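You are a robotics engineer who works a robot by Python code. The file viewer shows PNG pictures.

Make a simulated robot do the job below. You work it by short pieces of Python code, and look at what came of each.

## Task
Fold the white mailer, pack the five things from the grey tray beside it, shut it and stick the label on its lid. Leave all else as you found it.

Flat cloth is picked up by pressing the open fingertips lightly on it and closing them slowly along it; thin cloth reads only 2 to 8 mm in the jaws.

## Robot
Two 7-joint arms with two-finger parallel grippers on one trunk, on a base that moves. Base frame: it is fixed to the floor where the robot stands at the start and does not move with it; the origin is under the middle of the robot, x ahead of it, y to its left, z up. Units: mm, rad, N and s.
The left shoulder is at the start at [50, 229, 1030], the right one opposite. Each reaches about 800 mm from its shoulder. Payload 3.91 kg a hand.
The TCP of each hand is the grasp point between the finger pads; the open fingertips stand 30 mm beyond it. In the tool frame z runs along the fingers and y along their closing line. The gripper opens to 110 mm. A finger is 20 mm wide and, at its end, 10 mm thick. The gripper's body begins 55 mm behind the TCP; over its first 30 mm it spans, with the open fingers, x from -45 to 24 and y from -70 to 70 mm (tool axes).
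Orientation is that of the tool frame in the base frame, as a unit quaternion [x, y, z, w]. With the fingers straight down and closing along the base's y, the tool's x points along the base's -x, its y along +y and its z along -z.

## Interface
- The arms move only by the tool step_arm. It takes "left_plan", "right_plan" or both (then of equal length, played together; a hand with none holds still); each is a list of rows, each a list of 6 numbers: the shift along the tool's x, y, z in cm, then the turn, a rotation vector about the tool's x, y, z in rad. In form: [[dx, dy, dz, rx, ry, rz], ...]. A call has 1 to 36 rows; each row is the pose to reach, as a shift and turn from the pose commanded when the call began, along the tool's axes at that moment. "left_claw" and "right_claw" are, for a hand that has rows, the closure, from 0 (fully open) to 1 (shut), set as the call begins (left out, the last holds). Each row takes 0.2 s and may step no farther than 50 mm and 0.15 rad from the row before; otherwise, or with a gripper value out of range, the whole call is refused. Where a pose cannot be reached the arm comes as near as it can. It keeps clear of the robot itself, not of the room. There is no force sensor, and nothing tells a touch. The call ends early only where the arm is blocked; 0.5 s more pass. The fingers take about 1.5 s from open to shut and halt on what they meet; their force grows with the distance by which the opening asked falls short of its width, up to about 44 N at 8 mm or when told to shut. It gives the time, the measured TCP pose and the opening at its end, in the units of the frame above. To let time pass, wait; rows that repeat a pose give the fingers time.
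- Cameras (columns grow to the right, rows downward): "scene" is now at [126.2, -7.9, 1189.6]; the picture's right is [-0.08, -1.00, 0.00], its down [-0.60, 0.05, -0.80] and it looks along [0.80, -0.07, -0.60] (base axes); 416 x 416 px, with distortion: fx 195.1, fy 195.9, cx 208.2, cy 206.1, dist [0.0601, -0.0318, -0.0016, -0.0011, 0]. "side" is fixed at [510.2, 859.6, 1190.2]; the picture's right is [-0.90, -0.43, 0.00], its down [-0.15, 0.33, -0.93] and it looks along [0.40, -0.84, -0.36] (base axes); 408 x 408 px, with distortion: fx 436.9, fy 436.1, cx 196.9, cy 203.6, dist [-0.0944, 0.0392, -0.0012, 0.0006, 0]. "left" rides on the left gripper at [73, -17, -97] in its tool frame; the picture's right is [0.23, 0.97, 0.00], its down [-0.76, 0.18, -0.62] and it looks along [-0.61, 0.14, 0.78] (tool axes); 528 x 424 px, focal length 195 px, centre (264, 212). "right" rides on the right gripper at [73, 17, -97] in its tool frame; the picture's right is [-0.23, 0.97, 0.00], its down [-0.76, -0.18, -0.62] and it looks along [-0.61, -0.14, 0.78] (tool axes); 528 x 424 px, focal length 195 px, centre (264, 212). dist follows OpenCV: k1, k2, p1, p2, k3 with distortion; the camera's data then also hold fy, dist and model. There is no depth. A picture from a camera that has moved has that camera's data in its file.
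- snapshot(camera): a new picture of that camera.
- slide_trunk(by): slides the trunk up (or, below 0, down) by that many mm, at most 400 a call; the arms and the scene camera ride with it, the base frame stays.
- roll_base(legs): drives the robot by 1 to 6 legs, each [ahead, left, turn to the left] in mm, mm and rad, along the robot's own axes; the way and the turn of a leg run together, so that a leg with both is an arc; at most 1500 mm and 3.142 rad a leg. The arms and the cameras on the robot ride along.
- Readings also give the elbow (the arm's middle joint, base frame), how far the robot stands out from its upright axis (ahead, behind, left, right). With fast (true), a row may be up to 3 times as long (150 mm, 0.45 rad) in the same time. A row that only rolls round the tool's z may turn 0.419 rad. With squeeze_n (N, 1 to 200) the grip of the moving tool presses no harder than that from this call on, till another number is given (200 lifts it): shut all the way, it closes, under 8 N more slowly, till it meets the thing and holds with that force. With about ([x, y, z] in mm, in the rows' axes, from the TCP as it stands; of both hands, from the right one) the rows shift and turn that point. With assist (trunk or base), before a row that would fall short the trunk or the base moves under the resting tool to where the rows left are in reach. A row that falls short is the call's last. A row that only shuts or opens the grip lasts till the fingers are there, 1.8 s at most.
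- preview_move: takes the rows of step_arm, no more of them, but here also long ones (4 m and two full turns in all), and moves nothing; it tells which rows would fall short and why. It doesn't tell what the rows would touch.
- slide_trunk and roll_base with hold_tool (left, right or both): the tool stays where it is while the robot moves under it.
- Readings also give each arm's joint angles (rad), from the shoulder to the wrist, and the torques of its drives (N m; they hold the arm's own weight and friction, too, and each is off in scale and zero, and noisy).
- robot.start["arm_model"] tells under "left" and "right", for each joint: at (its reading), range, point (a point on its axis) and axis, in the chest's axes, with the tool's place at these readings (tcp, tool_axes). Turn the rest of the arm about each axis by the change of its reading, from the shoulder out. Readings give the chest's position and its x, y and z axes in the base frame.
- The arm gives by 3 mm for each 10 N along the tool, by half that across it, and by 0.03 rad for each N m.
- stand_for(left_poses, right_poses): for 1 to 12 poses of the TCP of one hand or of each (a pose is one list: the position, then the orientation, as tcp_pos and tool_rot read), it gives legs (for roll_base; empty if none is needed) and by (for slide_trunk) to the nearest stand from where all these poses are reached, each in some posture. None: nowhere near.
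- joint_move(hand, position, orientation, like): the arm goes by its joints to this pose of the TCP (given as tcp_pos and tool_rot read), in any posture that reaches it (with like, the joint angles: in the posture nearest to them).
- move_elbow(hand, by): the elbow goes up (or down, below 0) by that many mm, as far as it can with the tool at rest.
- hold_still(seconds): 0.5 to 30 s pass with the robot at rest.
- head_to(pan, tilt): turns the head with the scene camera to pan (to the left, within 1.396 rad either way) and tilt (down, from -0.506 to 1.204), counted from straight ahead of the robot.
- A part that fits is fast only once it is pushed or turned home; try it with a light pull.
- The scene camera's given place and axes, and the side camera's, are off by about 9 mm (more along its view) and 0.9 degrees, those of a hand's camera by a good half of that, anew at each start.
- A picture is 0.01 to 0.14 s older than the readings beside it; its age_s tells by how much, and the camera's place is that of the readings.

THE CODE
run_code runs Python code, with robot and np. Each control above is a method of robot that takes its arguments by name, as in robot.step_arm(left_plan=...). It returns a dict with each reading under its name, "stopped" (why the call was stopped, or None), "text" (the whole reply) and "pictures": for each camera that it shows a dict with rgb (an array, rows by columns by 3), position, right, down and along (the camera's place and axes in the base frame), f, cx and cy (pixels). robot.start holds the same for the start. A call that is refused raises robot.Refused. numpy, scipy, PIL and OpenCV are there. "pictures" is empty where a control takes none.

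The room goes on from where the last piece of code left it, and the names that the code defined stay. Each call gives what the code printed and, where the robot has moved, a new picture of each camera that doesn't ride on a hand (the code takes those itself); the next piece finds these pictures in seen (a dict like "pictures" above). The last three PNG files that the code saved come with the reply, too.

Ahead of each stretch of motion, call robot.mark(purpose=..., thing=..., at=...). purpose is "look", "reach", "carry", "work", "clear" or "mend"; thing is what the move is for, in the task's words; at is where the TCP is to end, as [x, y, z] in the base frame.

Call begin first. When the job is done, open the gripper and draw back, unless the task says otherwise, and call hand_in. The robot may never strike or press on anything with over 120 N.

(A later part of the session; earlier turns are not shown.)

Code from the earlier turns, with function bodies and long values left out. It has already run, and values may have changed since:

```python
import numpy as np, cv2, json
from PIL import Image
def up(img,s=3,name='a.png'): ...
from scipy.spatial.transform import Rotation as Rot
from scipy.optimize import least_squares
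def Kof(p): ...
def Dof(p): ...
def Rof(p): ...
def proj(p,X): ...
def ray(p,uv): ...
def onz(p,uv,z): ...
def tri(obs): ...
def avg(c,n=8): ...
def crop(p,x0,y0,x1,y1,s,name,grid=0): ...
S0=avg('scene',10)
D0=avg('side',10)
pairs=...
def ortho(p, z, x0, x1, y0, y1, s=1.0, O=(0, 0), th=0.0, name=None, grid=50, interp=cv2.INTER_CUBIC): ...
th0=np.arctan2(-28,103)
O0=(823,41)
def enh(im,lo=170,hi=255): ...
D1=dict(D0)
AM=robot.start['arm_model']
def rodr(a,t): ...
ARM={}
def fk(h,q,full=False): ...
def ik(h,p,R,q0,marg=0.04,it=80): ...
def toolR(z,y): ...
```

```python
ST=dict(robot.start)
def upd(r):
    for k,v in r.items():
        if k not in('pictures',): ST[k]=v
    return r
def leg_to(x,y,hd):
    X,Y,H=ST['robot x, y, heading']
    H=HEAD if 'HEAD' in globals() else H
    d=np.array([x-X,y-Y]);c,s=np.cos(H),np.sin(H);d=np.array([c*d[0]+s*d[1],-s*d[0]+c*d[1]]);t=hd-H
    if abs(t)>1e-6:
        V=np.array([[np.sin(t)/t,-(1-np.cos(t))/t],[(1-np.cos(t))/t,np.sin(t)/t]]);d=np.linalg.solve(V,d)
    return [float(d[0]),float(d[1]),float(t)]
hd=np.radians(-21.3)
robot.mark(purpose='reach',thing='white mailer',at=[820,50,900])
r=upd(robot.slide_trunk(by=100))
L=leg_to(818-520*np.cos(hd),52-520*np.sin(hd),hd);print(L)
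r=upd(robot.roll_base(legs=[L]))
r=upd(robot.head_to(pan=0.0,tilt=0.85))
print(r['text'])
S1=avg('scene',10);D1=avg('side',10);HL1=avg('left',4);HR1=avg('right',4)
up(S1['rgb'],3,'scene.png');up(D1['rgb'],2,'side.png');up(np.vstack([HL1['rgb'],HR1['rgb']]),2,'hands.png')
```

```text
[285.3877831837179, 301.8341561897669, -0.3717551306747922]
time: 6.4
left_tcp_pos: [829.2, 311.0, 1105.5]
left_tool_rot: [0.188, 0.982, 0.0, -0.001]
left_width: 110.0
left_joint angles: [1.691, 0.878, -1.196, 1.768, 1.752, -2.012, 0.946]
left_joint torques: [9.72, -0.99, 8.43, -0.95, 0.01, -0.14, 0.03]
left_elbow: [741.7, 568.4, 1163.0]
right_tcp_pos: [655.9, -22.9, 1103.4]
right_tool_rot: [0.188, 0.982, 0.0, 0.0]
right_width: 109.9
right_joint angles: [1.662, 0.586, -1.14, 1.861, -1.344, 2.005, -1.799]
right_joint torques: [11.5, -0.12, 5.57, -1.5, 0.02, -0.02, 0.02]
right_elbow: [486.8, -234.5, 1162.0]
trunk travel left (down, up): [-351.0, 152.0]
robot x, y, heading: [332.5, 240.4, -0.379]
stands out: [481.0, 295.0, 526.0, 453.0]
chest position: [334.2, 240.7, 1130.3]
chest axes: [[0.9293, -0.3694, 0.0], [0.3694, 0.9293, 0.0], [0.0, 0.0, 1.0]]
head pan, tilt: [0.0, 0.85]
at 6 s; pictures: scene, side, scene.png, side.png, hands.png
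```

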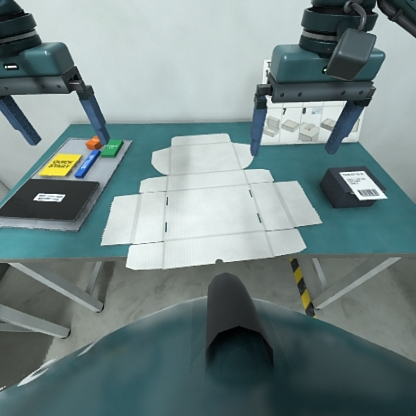

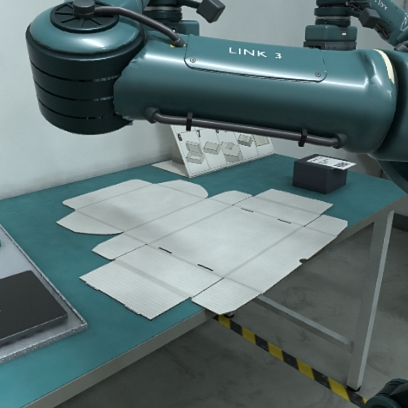

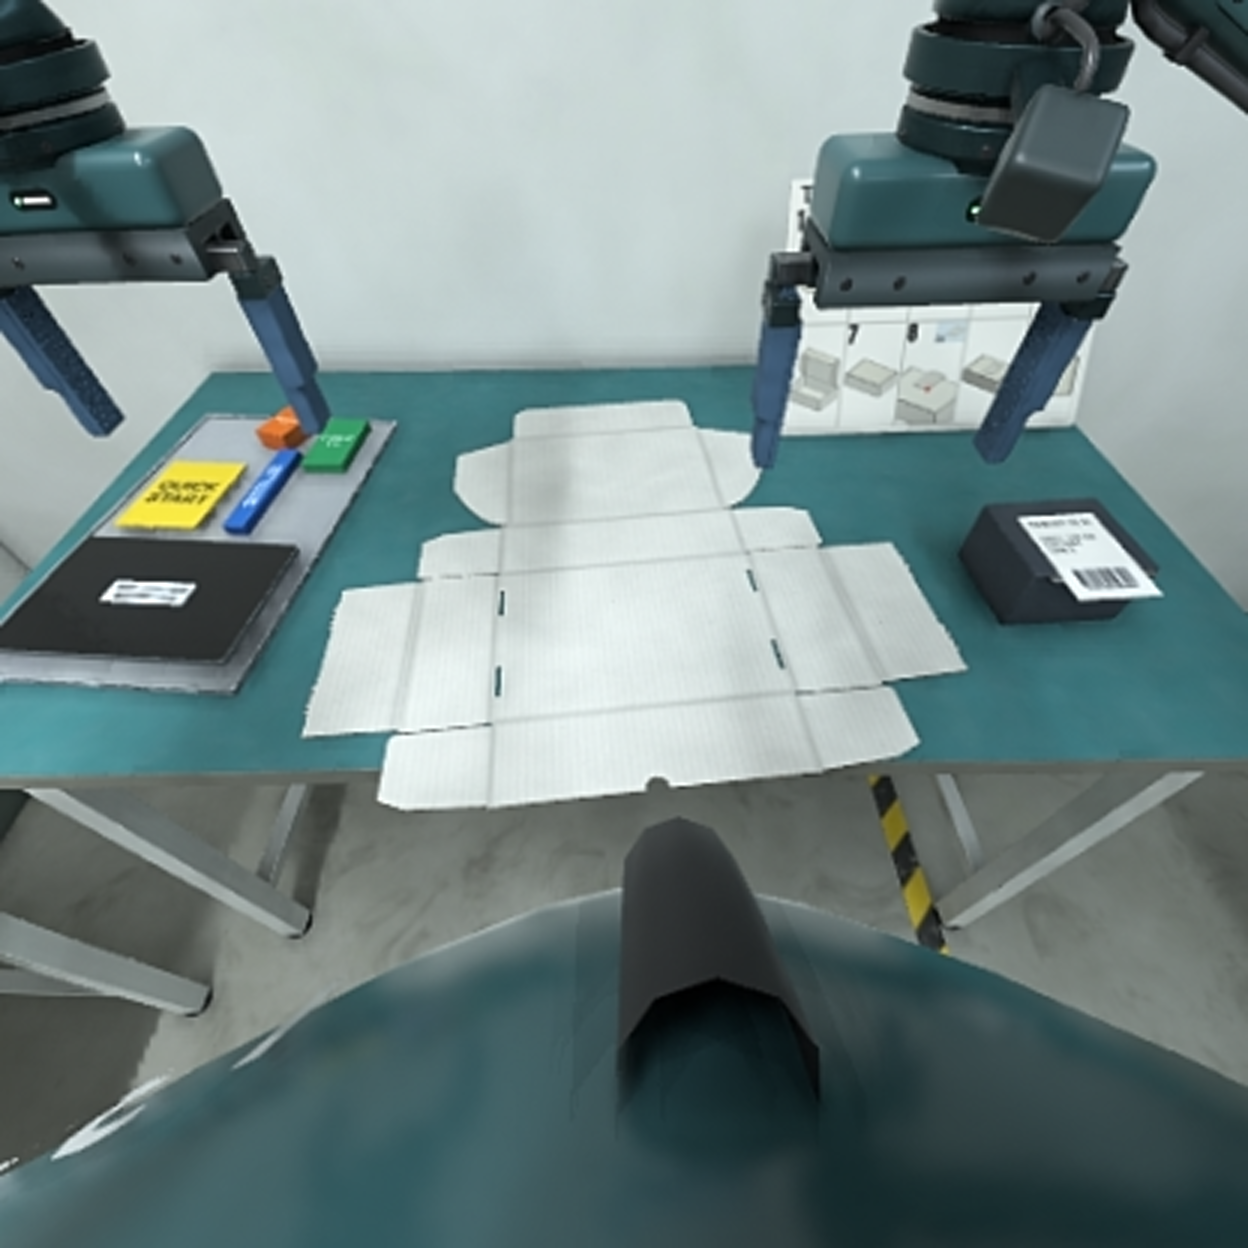

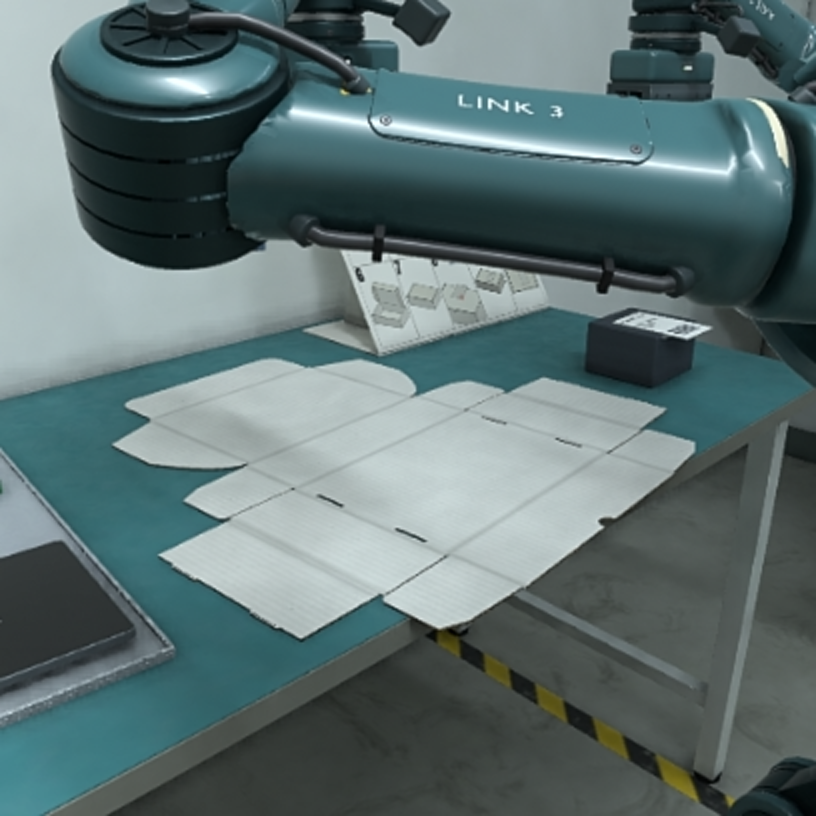

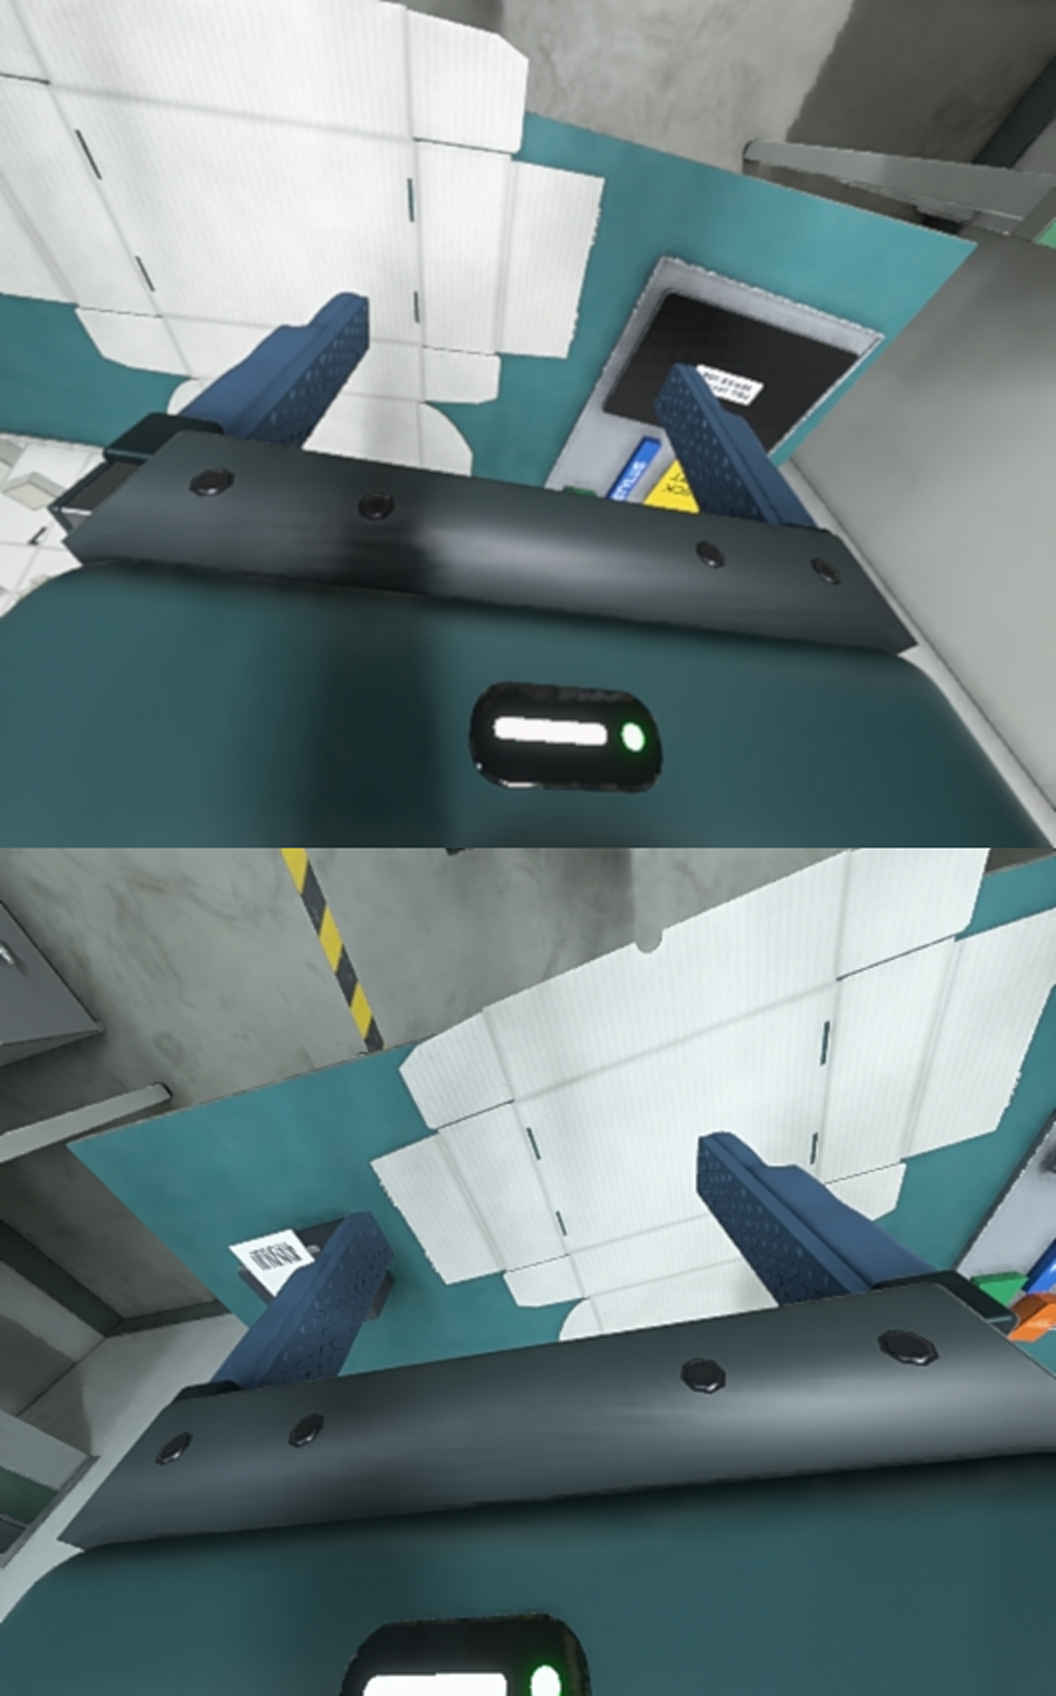

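```python
a=crop(S1,0,130,140,240,9,'tray.png',10)
b=crop(S1,255,95,395,215,9,'lab.png',10)
HL1=avg('left',12);HR1=avg('right',12)
c=crop(HL1,290,120,450,260,8,None)
Image.fromarray(c[::-1,::-1]).save('tab.png')
```

```text
at 6 s; pictures: tray.png, lab.png, tab.png
```

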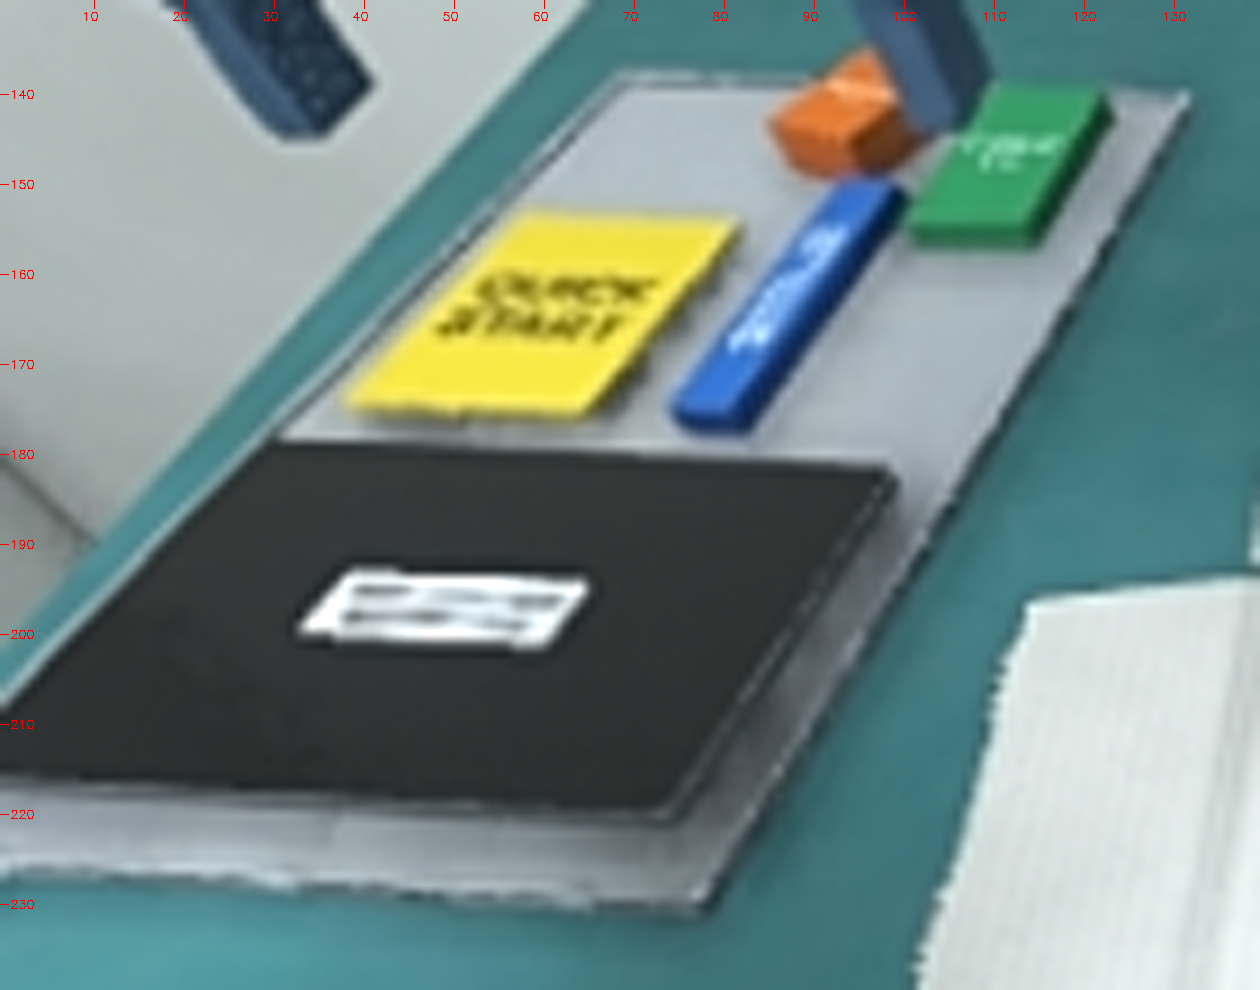

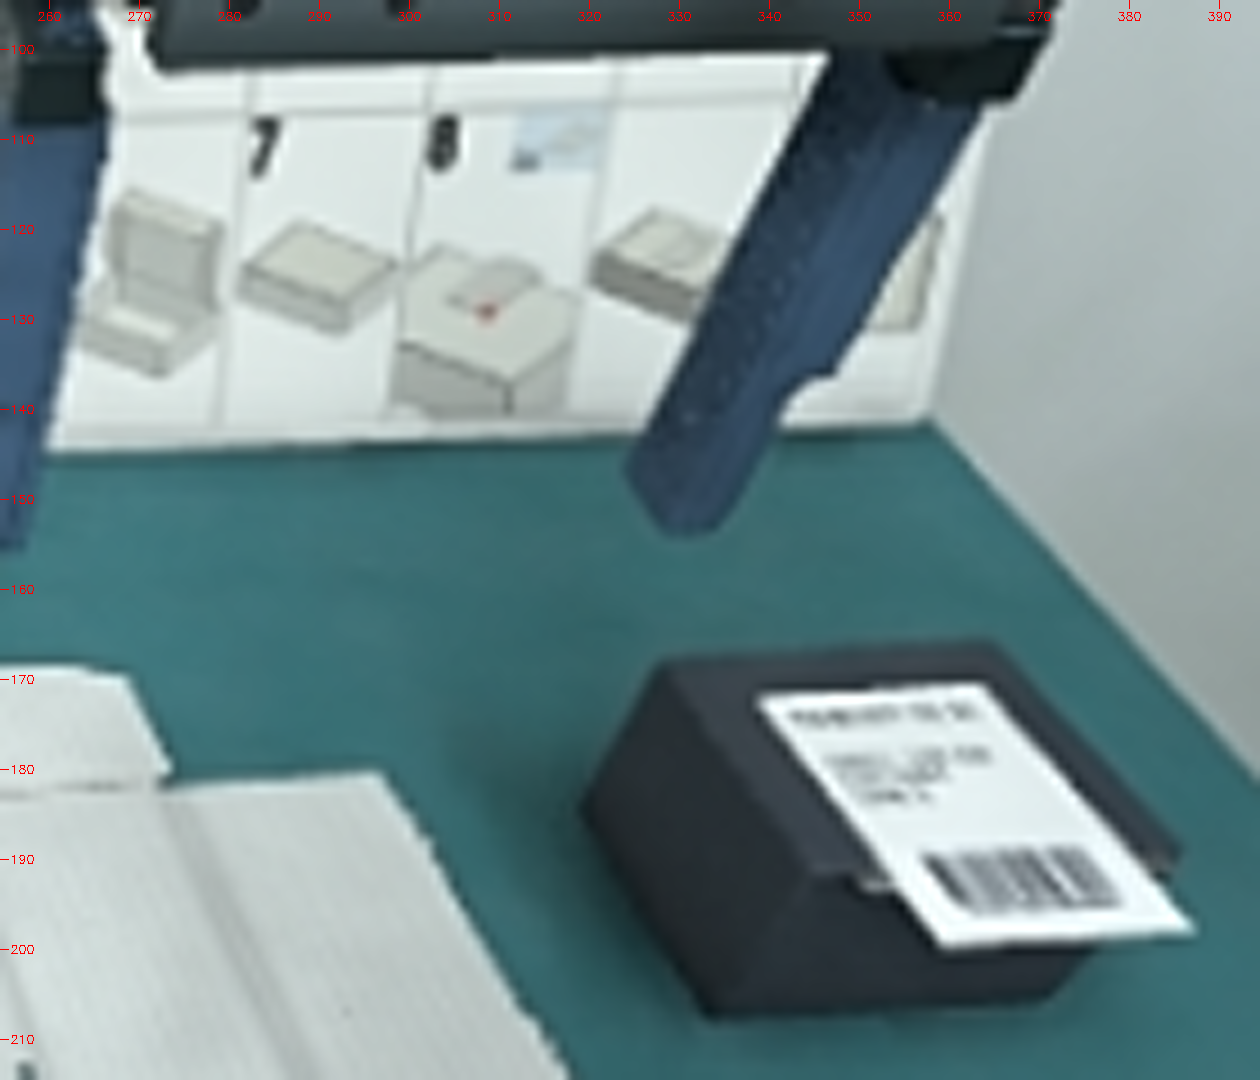

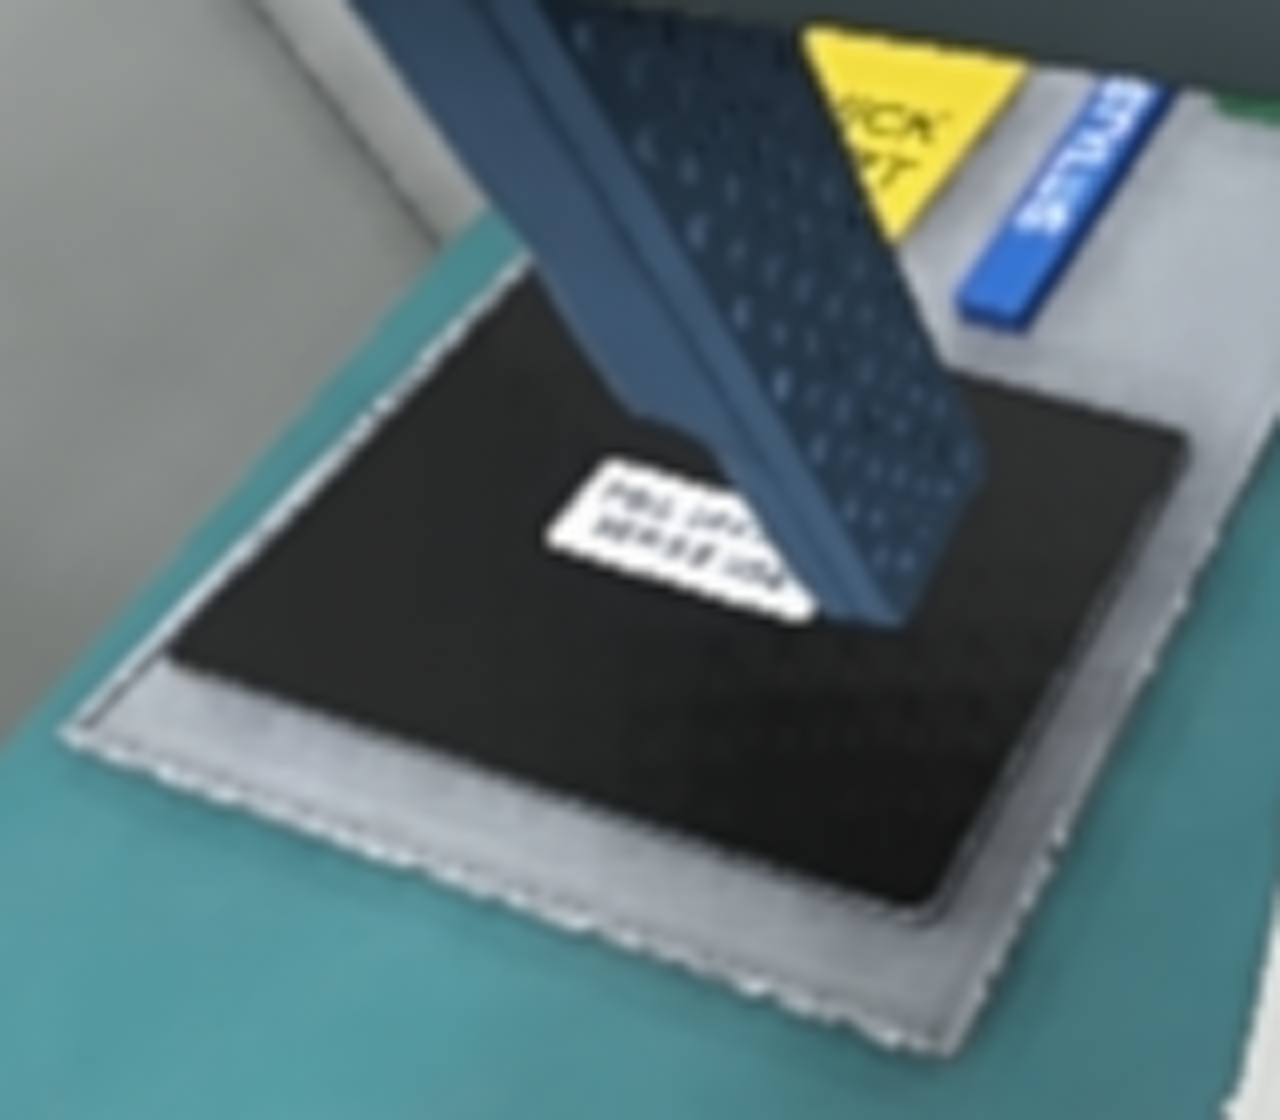

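```python
views={'S0':('scene',S0),'S1':('scene',S1),'D0':('side',D0),'HL1':('left',HL1),'HR1':('right',HR1)}
ims=[]
for k in ['S1','HL1','HR1']:
    ortho(views[k][1],785,-250,500,-400,400,1.5,O0,th0,'o_%s.png'%k)
```

```text
at 6 s; pictures: o_S1.png, o_HL1.png, o_HR1.png
```

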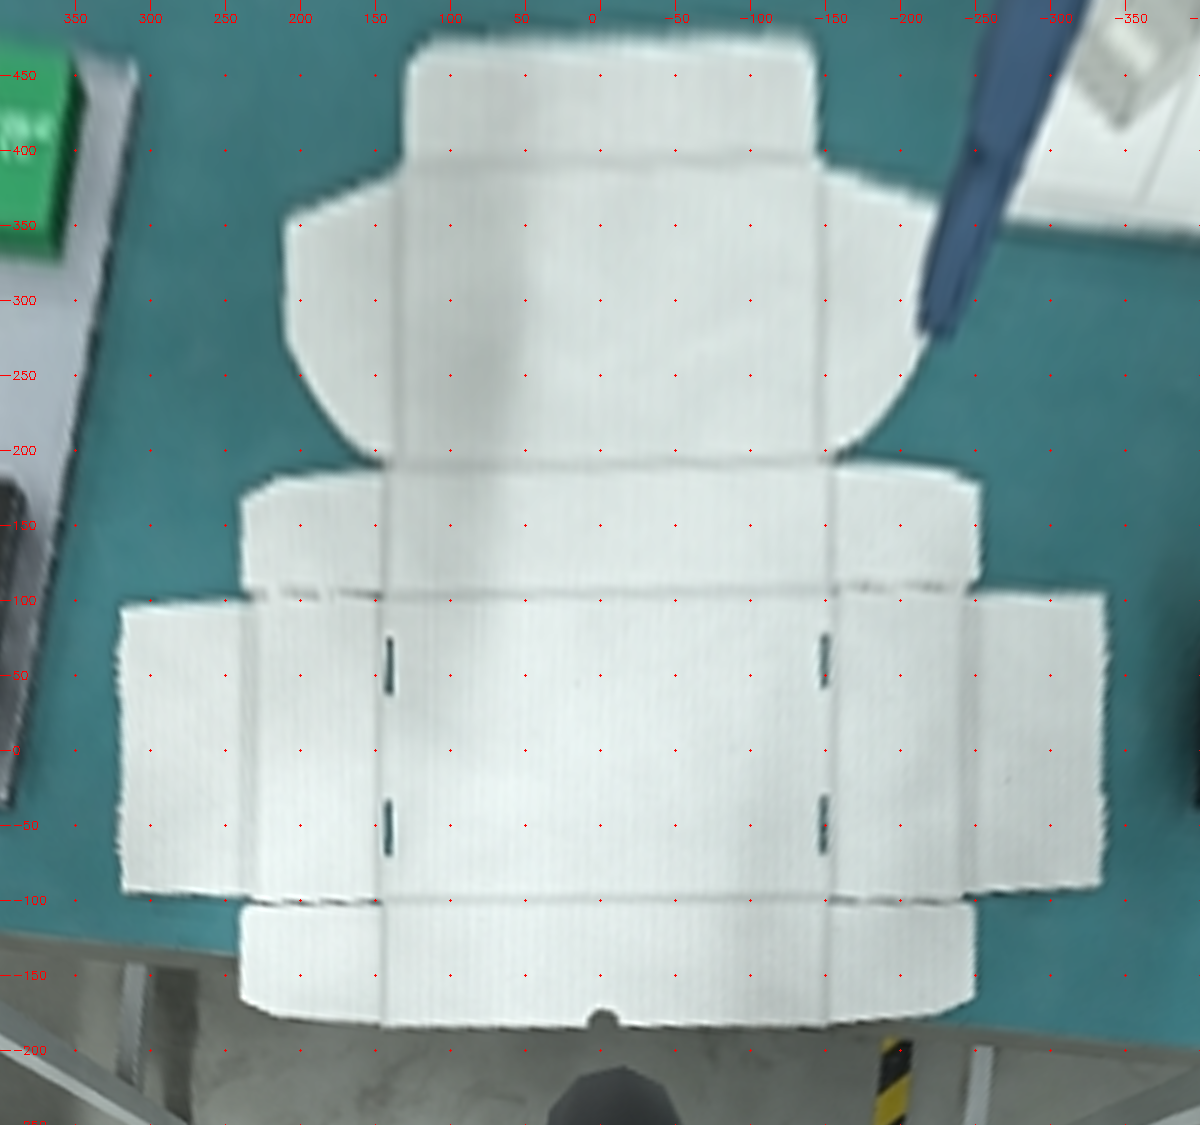

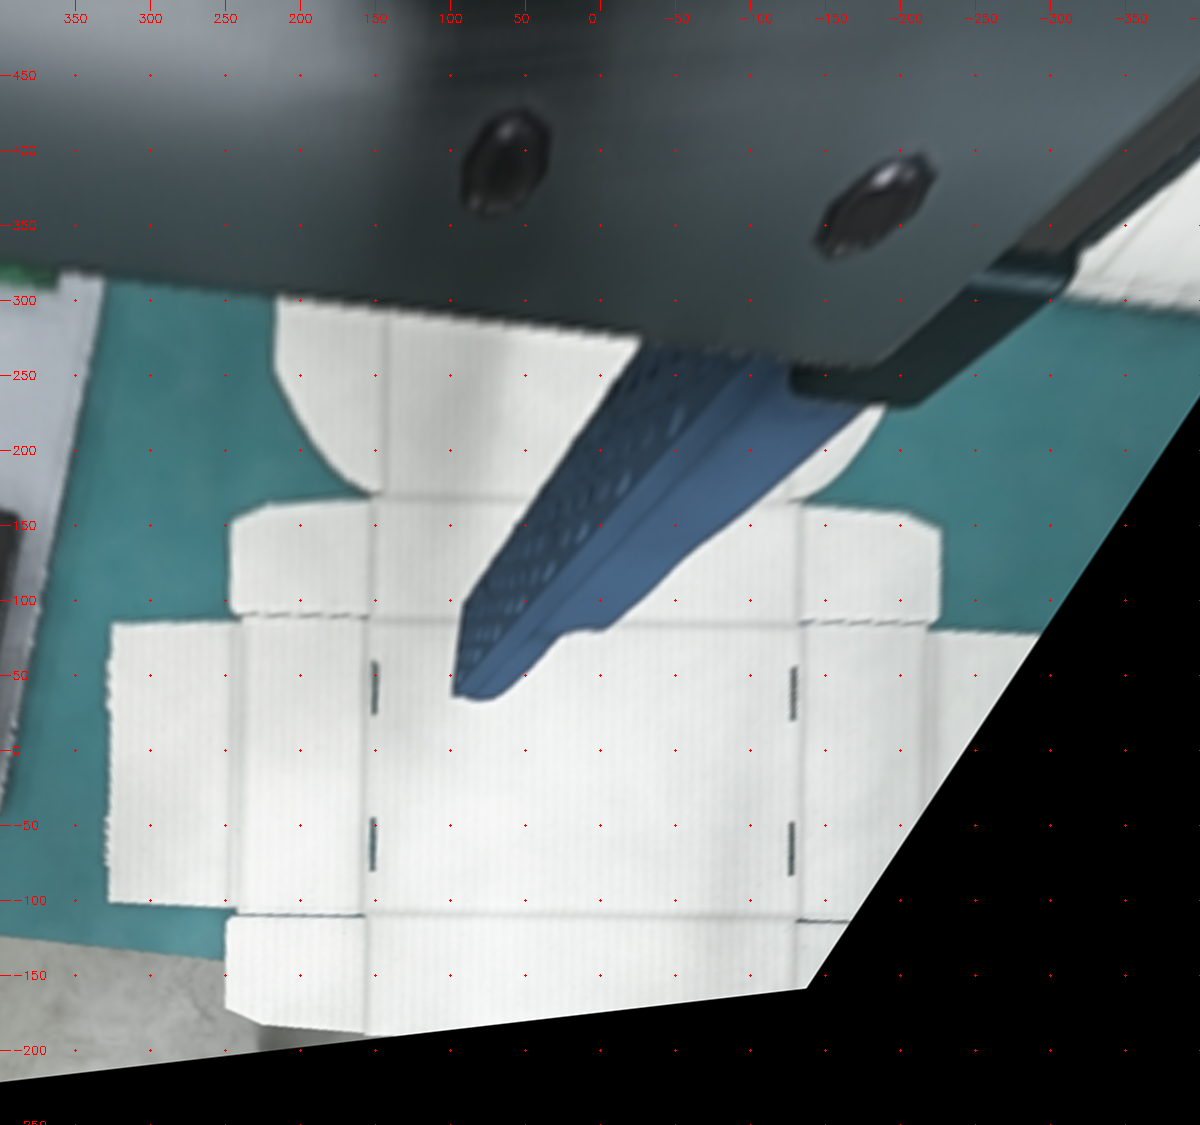

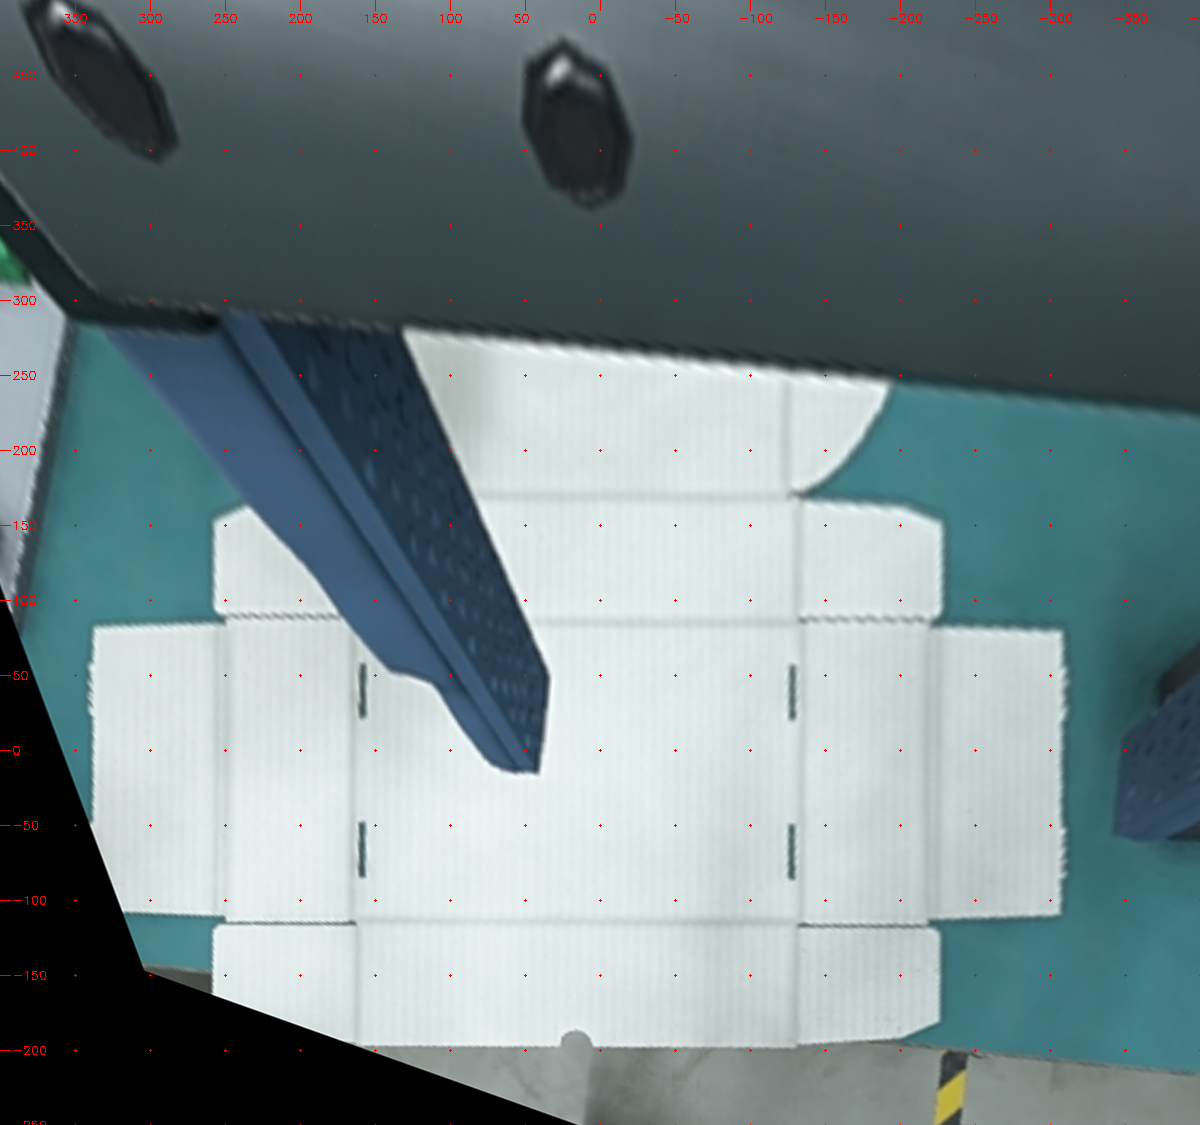

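```python
def pose(h,st=None):
    st=st or ST
    return np.array(st[h+'_tcp_pos'],float),Rot.from_quat(st[h+'_tool_rot']).as_matrix()
ST1=dict(ST)
def tipcorners(h,st,w=110):
    p,R=pose(h,st);return np.array([p+R@np.array([x,s*(w/2+t),30]) for s in(-1,1) for t in (0,10) for x in(-10,10)])
def cropm(p,pts,c,half,s):
    x0,y0=int(c[0]-half),int(c[1]-half);x0=max(x0,0);y0=max(y0,0)
    im=crop(p,x0,y0,x0+2*half,y0+2*half,s,None,10)
    for i,u in enumerate(proj(p,pts)):
        q=(int((u[0]-x0+.5)*s),int((u[1]-y0+.5)*s));cv2.circle(im,q,2,(255,255,0),-1);cv2.putText(im,str(i),q,0,0.4,(255,255,0),1)
    return im
rows=[]
for h,p in [('left',HL1),('right',HR1)]:
    T=tipcorners(h,ST1);U=proj(p,T)
    rows.append(np.hstack([cropm(p,T,U[:4].mean(0),25,12),cropm(p,T,U[4:].mean(0),25,12)]))
Image.fromarray(np.vstack(rows)).save('f1.png')
rows=[]
for h in ['left','right']:
    T=tipcorners(h,ST1);U=proj(S1,T)
    rows.append(np.hstack([cropm(S1,T,U[:4].mean(0),20,15),cropm(S1,T,U[4:].mean(0),20,15)]))
Image.fromarray(np.vstack(rows)).save('f2.png')
```

```text
at 6 s; pictures: f1.png, f2.png
```

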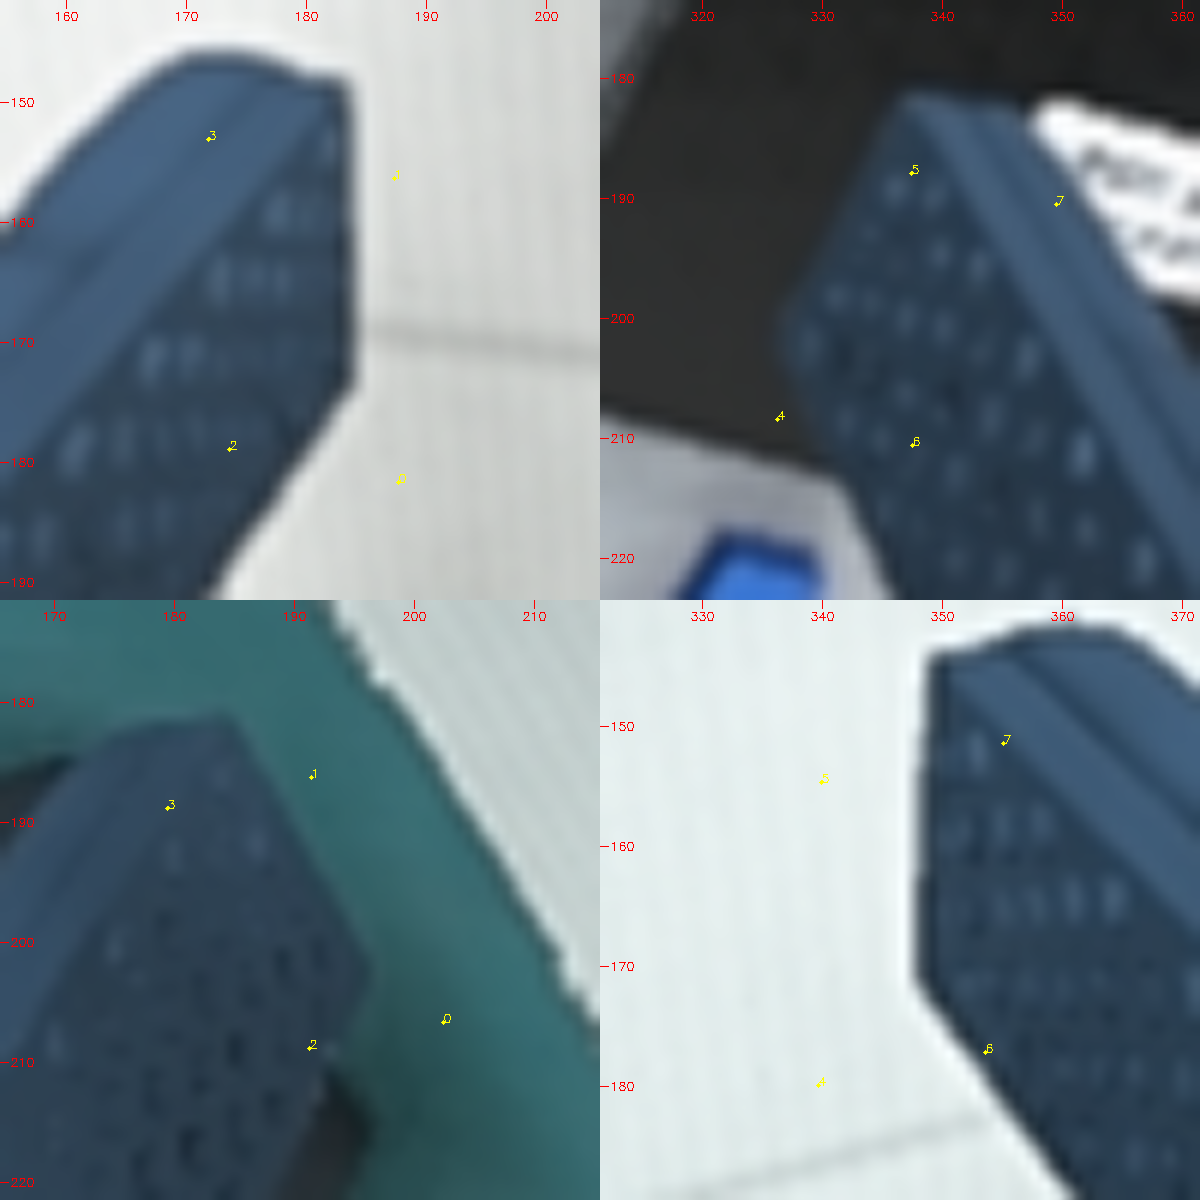

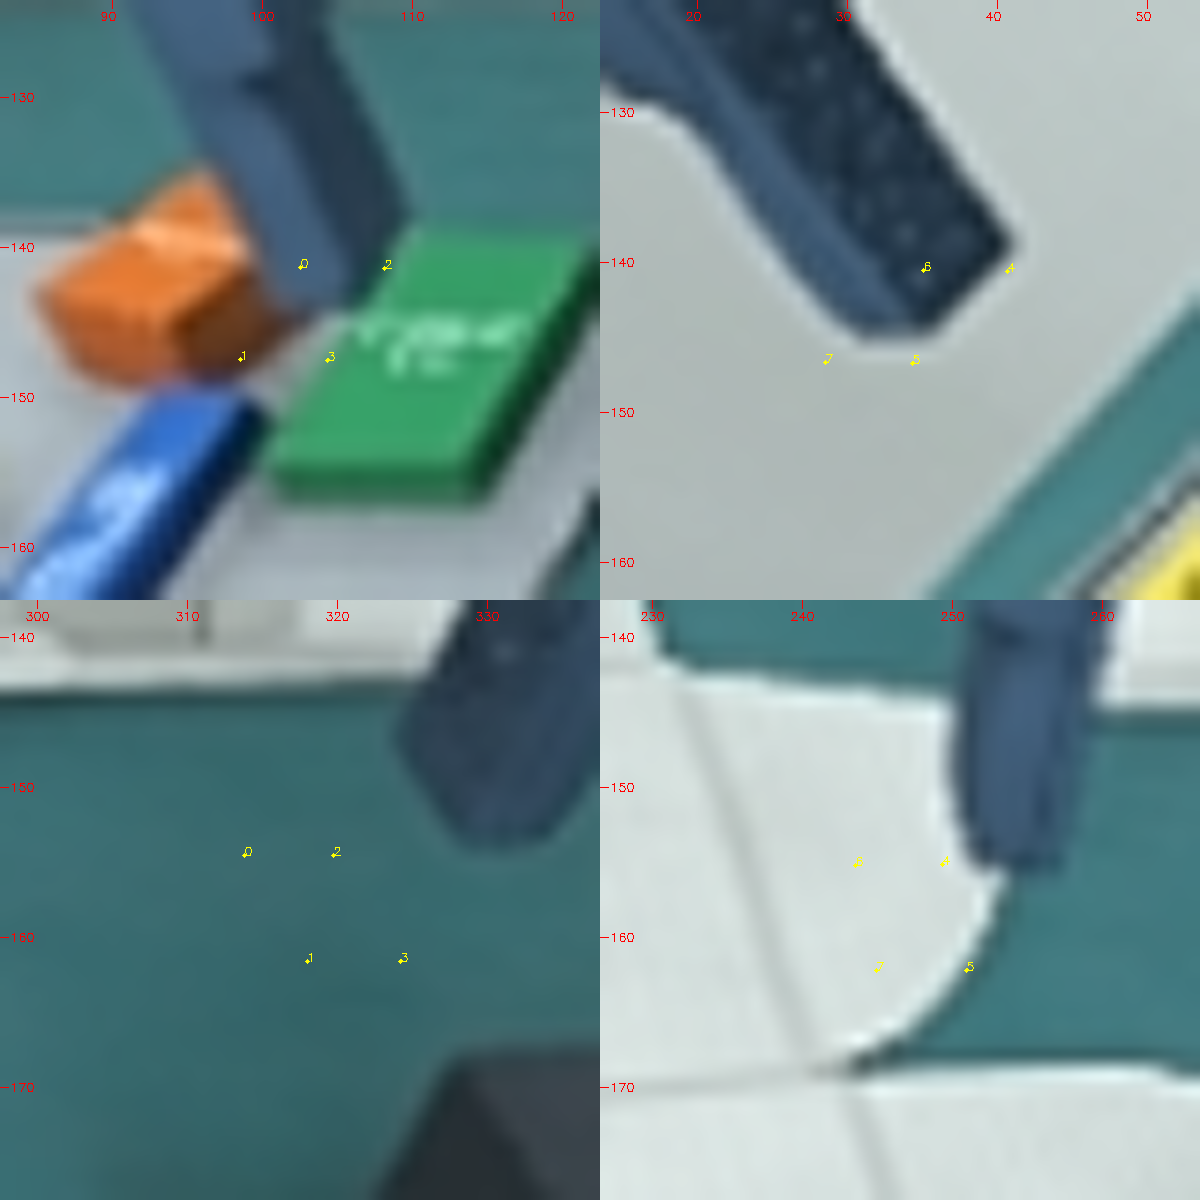

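```python
def loc2w(x,y,z=785,O=O0,th=th0):
    c,s=np.cos(th),np.sin(th);return np.array([O[0]+c*x-s*y,O[1]+s*x+c*y,z])
conv={'S1':lambda c,r:(500-r/1.5,400-c/1.5),'D0':lambda c,r:(460-r/1.8,360-c/1.8),'S0':lambda c,r:(550-r,850-c)}
conv['HL1']=conv['HR1']=conv['S1']
F={'slLB':dict(S1=(389,666),HL1=(375,688),HR1=(362,691),D0=(374,746),S0=(702,485)),
'slLF':dict(S1=(388,828),HL1=(372,844),HR1=(361,850),D0=(372,937),S0=(702,593)),
'slRB':dict(S1=(825,661),HL1=(793,693),HR1=(792,692),D0=(892,749),S0=(992,476)),
'slRF':dict(S1=(823,825),HL1=(792,849),HR1=(792,852),D0=(891,939),S0=(991,588)),
'notch':dict(S1=(603,1009),HR1=(576,1030),D0=(629,1154),S0=(847,718)),
'Lb':dict(S1=(121,607),HL1=(112,624),HR1=(93,627),D0=(54,668),S0=(524,443)),
'Lf':dict(S1=(122,891),HL1=(109,902),D0=(51,1008),S0=(526,640)),
'Rb':dict(S1=(1105,594),HR1=(1062,631),D0=(1220,677),S0=(1176,430)),
'Rf':dict(S1=(1102,884),HR1=(1061,914),D0=(1217,1016),S0=(1174,631)),
'cLF':dict(S1=(382,902),HL1=(366,914),HR1=(355,921),D0=(365,1024)),
'cRF':dict(S1=(830,899),HL1=(798,919),HR1=(798,924),D0=(895,1026)),
'lidR':dict(S1=(820,462),HR1=(786,496),D0=(888,513)),
'lidL':dict(S1=(399,466),HL1=(385,496),D0=(389,511),S0=(706,345)),
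'tuckL':dict(S1=(400,170),D0=(390,162),S0=(706,140)),
'wingL':dict(S1=(285,218),D0=(258,218),S0=(629,166)),
}
OBS=[]  # (view, point name, uv, sigma)
for n,d in F.items():
    for v,cr in d.items():
        uv=proj(views[v][1],loc2w(*conv[v](*cr)))[0];OBS.append((v,n,uv,0.5))
def tp(h,st,x,y,z=30):
    p,R=pose(h,st);return p+R@np.array([x,y,z])
def handcam_tp(h,p,x,y,z=30):
    pass
FIX=[('HL1','left',(10,-55),(183.8,147.8)),('HL1','left',(-10,-55),(184.3,173.8)),('HL1','left',(10,55),(336.8,180.8)),('HL1','left',(-10,55),(325.8,201)),
('HR1','right',(10,-55),(184.6,180.6)),('HR1','right',(-10,-55),(196.8,202.3)),('HR1','right',(10,55),(349,143.8)),('HR1','right',(-10,55),(347.7,171.2)),
('S1','left',(10,55),(35.3,144.8)),('S1','left',(-10,55),(41.3,138.7)),('S1','right',(-10,-55),(323.5,146.8)),('S1','right',(10,-55),(328,154)),('S1','right',(10,55),(257.3,156))]
CAMS=['scene','side','left','right']
def corr(p,d):
    q=dict(p);R=Rof(p);q['position']=p['position']+d[:3]@R
    R2=Rot.from_rotvec(d[3:]).as_matrix()@R;q['right'],q['down'],q['along']=R2;return q
names=list(F)
def unpack(x):
    return {c:x[6*i:6*i+6] for i,c in enumerate(CAMS)},x[24],x[25:27],{n:np.r_[x[27+2*i:29+2*i],x[24]] for i,n in enumerate(names)}
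def res(x):
    C,z,tipo,Pn=unpack(x);V={k:corr(p,C[c]) for k,(c,p) in views.items()};r=[]
    for v,n,uv,s in OBS:r+=list((proj(V[v],Pn[n])[0]-uv)/s)
    for v,h,(a,b),uv in FIX:r+=list((proj(V[v],tp(h,ST1,a+tipo[0],b,30+tipo[1]))[0]-uv)/0.8)
    for c in CAMS:
        k=1 if c in('scene','side') else 0.55
        r+=list(C[c]/(k*np.array([6,6,9,.01,.01,.01])))
    r+=list(tipo/1.0)
    return np.array(r)
x0=np.r_[np.zeros(24),785,0,0,np.concatenate([loc2w(*conv['S1'](*F[n]['S1']))[:2] for n in names])]
sol=least_squares(res,x0,loss='soft_l1',x_scale='jac')
CAL,ZB,tipo,Pn=unpack(sol.x)
np.set_printoptions(precision=3,suppress=True,linewidth=150)
print(CAL,ZB,tipo);r=res(sol.x);print(np.sqrt(np.mean(r**2)));print(r.round(1))
print(np.sqrt(np.diag(np.linalg.inv(sol.jac.T@sol.jac)))[:29])
for n in names:print(n,Pn[n])
```

```text
{'scene': array([-5.373,  1.939,  9.252,  0.014,  0.012, -0.015]), 'side': array([-1.49 ,  0.547,  8.654,  0.003,  0.001, -0.001]), 'left': array([ 1.579,  4.653,  1.668, -0.   , -0.   ,  0.   ]), 'right': array([-0.223,  2.099, 12.865,  0.   ,  0.002, -0.005])} 781.596255343601 [ 0.904 -0.051]
0.47177221350002313
[ 0.   0.2  0.8 -0.1  0.1  0.3  0.5 -0.2  0.3 -0.3  0.1  0.2  0.1 -0.1  0.1  0.2  0.1 -0.2  0.1  0.3 -0.  -0.  -0.4  0.2  0.2  0.1 -0.  -0.1 -0.5
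  0.4  0.2 -0.1 -0.2  0.2  0.4  0.1  0.3  0.3 -0.2  0.5  0.5 -0.1  0.1 -0.4 -0.3 -0.2  0.1 -0.8  0.1 -0.   0.4 -0.1 -0.3  0.3  0.1  0.4 -0.2  0.1
 -0.1  0.8 -0.1  0.2 -0.1  0.3  0.8 -0.3 -0.2 -0.  -0.1 -0.2 -0.3  0.1  0.3  0.2 -0.1  0.6 -0.3  0.1 -0.4  0.2  0.2 -0.3  0.4 -0.4  0.  -0.2 -0.1
 -0.4 -0.6 -0.4 -0.3 -0.2 -0.  -0.   0.3  0.2  0.7 -0.2 -0.1 -0.6 -0.  -0.1  0.2  0.2  0.   0.   0.1 -0.1 -0.1 -0.   0.4  0.2 -0.5 -0.5  0.3 -0.2
 -0.2 -0.2  0.7 -0.1 -0.2 -0.1 -0.4  1.1  0.1 -0.5  0.3  0.2 -0.2 -0.3 -0.5  1.1 -0.1 -0.6  0.5  0.7 -0.5 -0.8 -0.   1.  -0.6 -0.3 -0.2 -0.7 -0.6
  0.2 -0.2  0.2  0.3  0.2 -0.9  0.3  1.   1.4  1.2 -1.5 -0.2  0.1  1.   0.3  0.1 -0.1  0.5  1.4  0.3 -0.1 -0.1  0.1 -0.1  0.6  2.6  0.1  0.4 -1.
  0.9 -0.1]
[1.557 1.658 1.492 0.003 0.003 0.002 2.9   2.698 3.052 0.002 0.003 0.002 0.57  1.325 1.326 0.003 0.003 0.002 0.552 1.329 1.275 0.003 0.002 0.002
 1.744 1.315 0.962 1.536 1.056]
slLB [908.737 175.042 781.596]
slLF [807.687 203.786 781.596]
slRB [831.751 -97.59  781.596]
slRF [730.41  -69.227 781.596]
notch [655.023  99.029 781.596]
Lb [996.843 334.605 781.596]
Lf [816.523 385.025 781.596]
Rb [ 822.216 -279.495  781.596]
Rf [ 643.165 -229.298  781.596]
cLF [763.054 219.993 781.596]
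cRF [683.617 -60.496 781.596]
lidR [ 956.897 -128.413  781.596]
lidL [1031.749  134.028  781.596]
tuckL [1216.781   82.894  781.596]
wingL [1206.916  161.328  781.596]
at 6 s; pictures: none, as the robot has not moved
```

```python
def cam(c,n=4):
    p=avg(c,n);q=corr(p,CAL[c]);q['raw']=p;q['cam']=c;return q
V={k:corr(p,CAL[c]) for k,(c,p) in views.items()}
Cb=np.mean([Pn[k] for k in['slLB','slLF','slRB','slRF']],0)
dy=(Pn['Lb']+Pn['Lf']-Pn['Rb']-Pn['Rf']);thb=np.arctan2(-dy[0],dy[1]);print(Cb,np.degrees(thb))
def toloc(X,O,th):
    X=np.atleast_2d(X);c,s=np.cos(th),np.sin(th);d=X[:,:2]-np.array(O)[:2]
    return np.c_[c*d[:,0]+s*d[:,1],-s*d[:,0]+c*d[:,1],X[:,2]]
for n in names:print(n,toloc(Pn[n],Cb,thb)[0,:2].round(1))
# table edge
E=onz(V['S1'],[(2,258.5),(100,256.5),(330,253.3),(413,252.3)],779);print(E)
E2=onz(V['HR1'],[(35,145.5),(200,100)],779);E3=onz(V['HL1'],[(266,56),(487,121)],779);print(E2,E3)
EE=np.vstack([E2,E3]);pf=np.polyfit(EE[:,1],EE[:,0],1);tht=-np.arctan(pf[0]);print(np.degrees(tht),np.polyval(pf,EE[:,1])-EE[:,0])
ortho(V['HR1'],ZB,-220,260,-350,350,2,Cb,thb,'o1.png',grid=20)
ortho(V['S1'],779,-250,600,-750,750,1,Cb,tht,'o2.png')
ortho(V['D0'],ZB,-220,480,-350,350,1.8,Cb,thb,'o3.png',grid=20);
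```

```text
[819.647  53.003 781.596] -15.816254389585719
slLB [ 52.5 141.7]
slLF [-52.6 141.8]
slRB [  52.7 -141.6]
slRF [ -52.5 -141.9]
notch [-170.9   -0.6]
Lb [ 93.7 319.2]
Lf [-93.5 318.6]
Rb [  93.1 -319.2]
Rf [ -92.9 -319.7]
cLF [-100.   145.2]
cRF [ -99.9 -146.3]
lidR [ 181.5 -137.1]
lidL [182.  135.8]
tuckL [374. 137.]
wingL [343.1 209.8]
[[ 876.736  626.686  779.   ]
 [ 783.088  387.199  779.   ]
 [ 558.981 -179.177  779.   ]
 [ 480.521 -377.152  779.   ]]
[[ 443.309 -470.491  779.   ]
 [ 585.962 -119.885  779.   ]] [[760.096 326.941 779.   ]
 [928.708 755.632 779.   ]]
-21.556315505379075 [ 1.734 -2.414 -0.031  0.71 ]
at 6 s; pictures: o1.png, o2.png, o3.png
```

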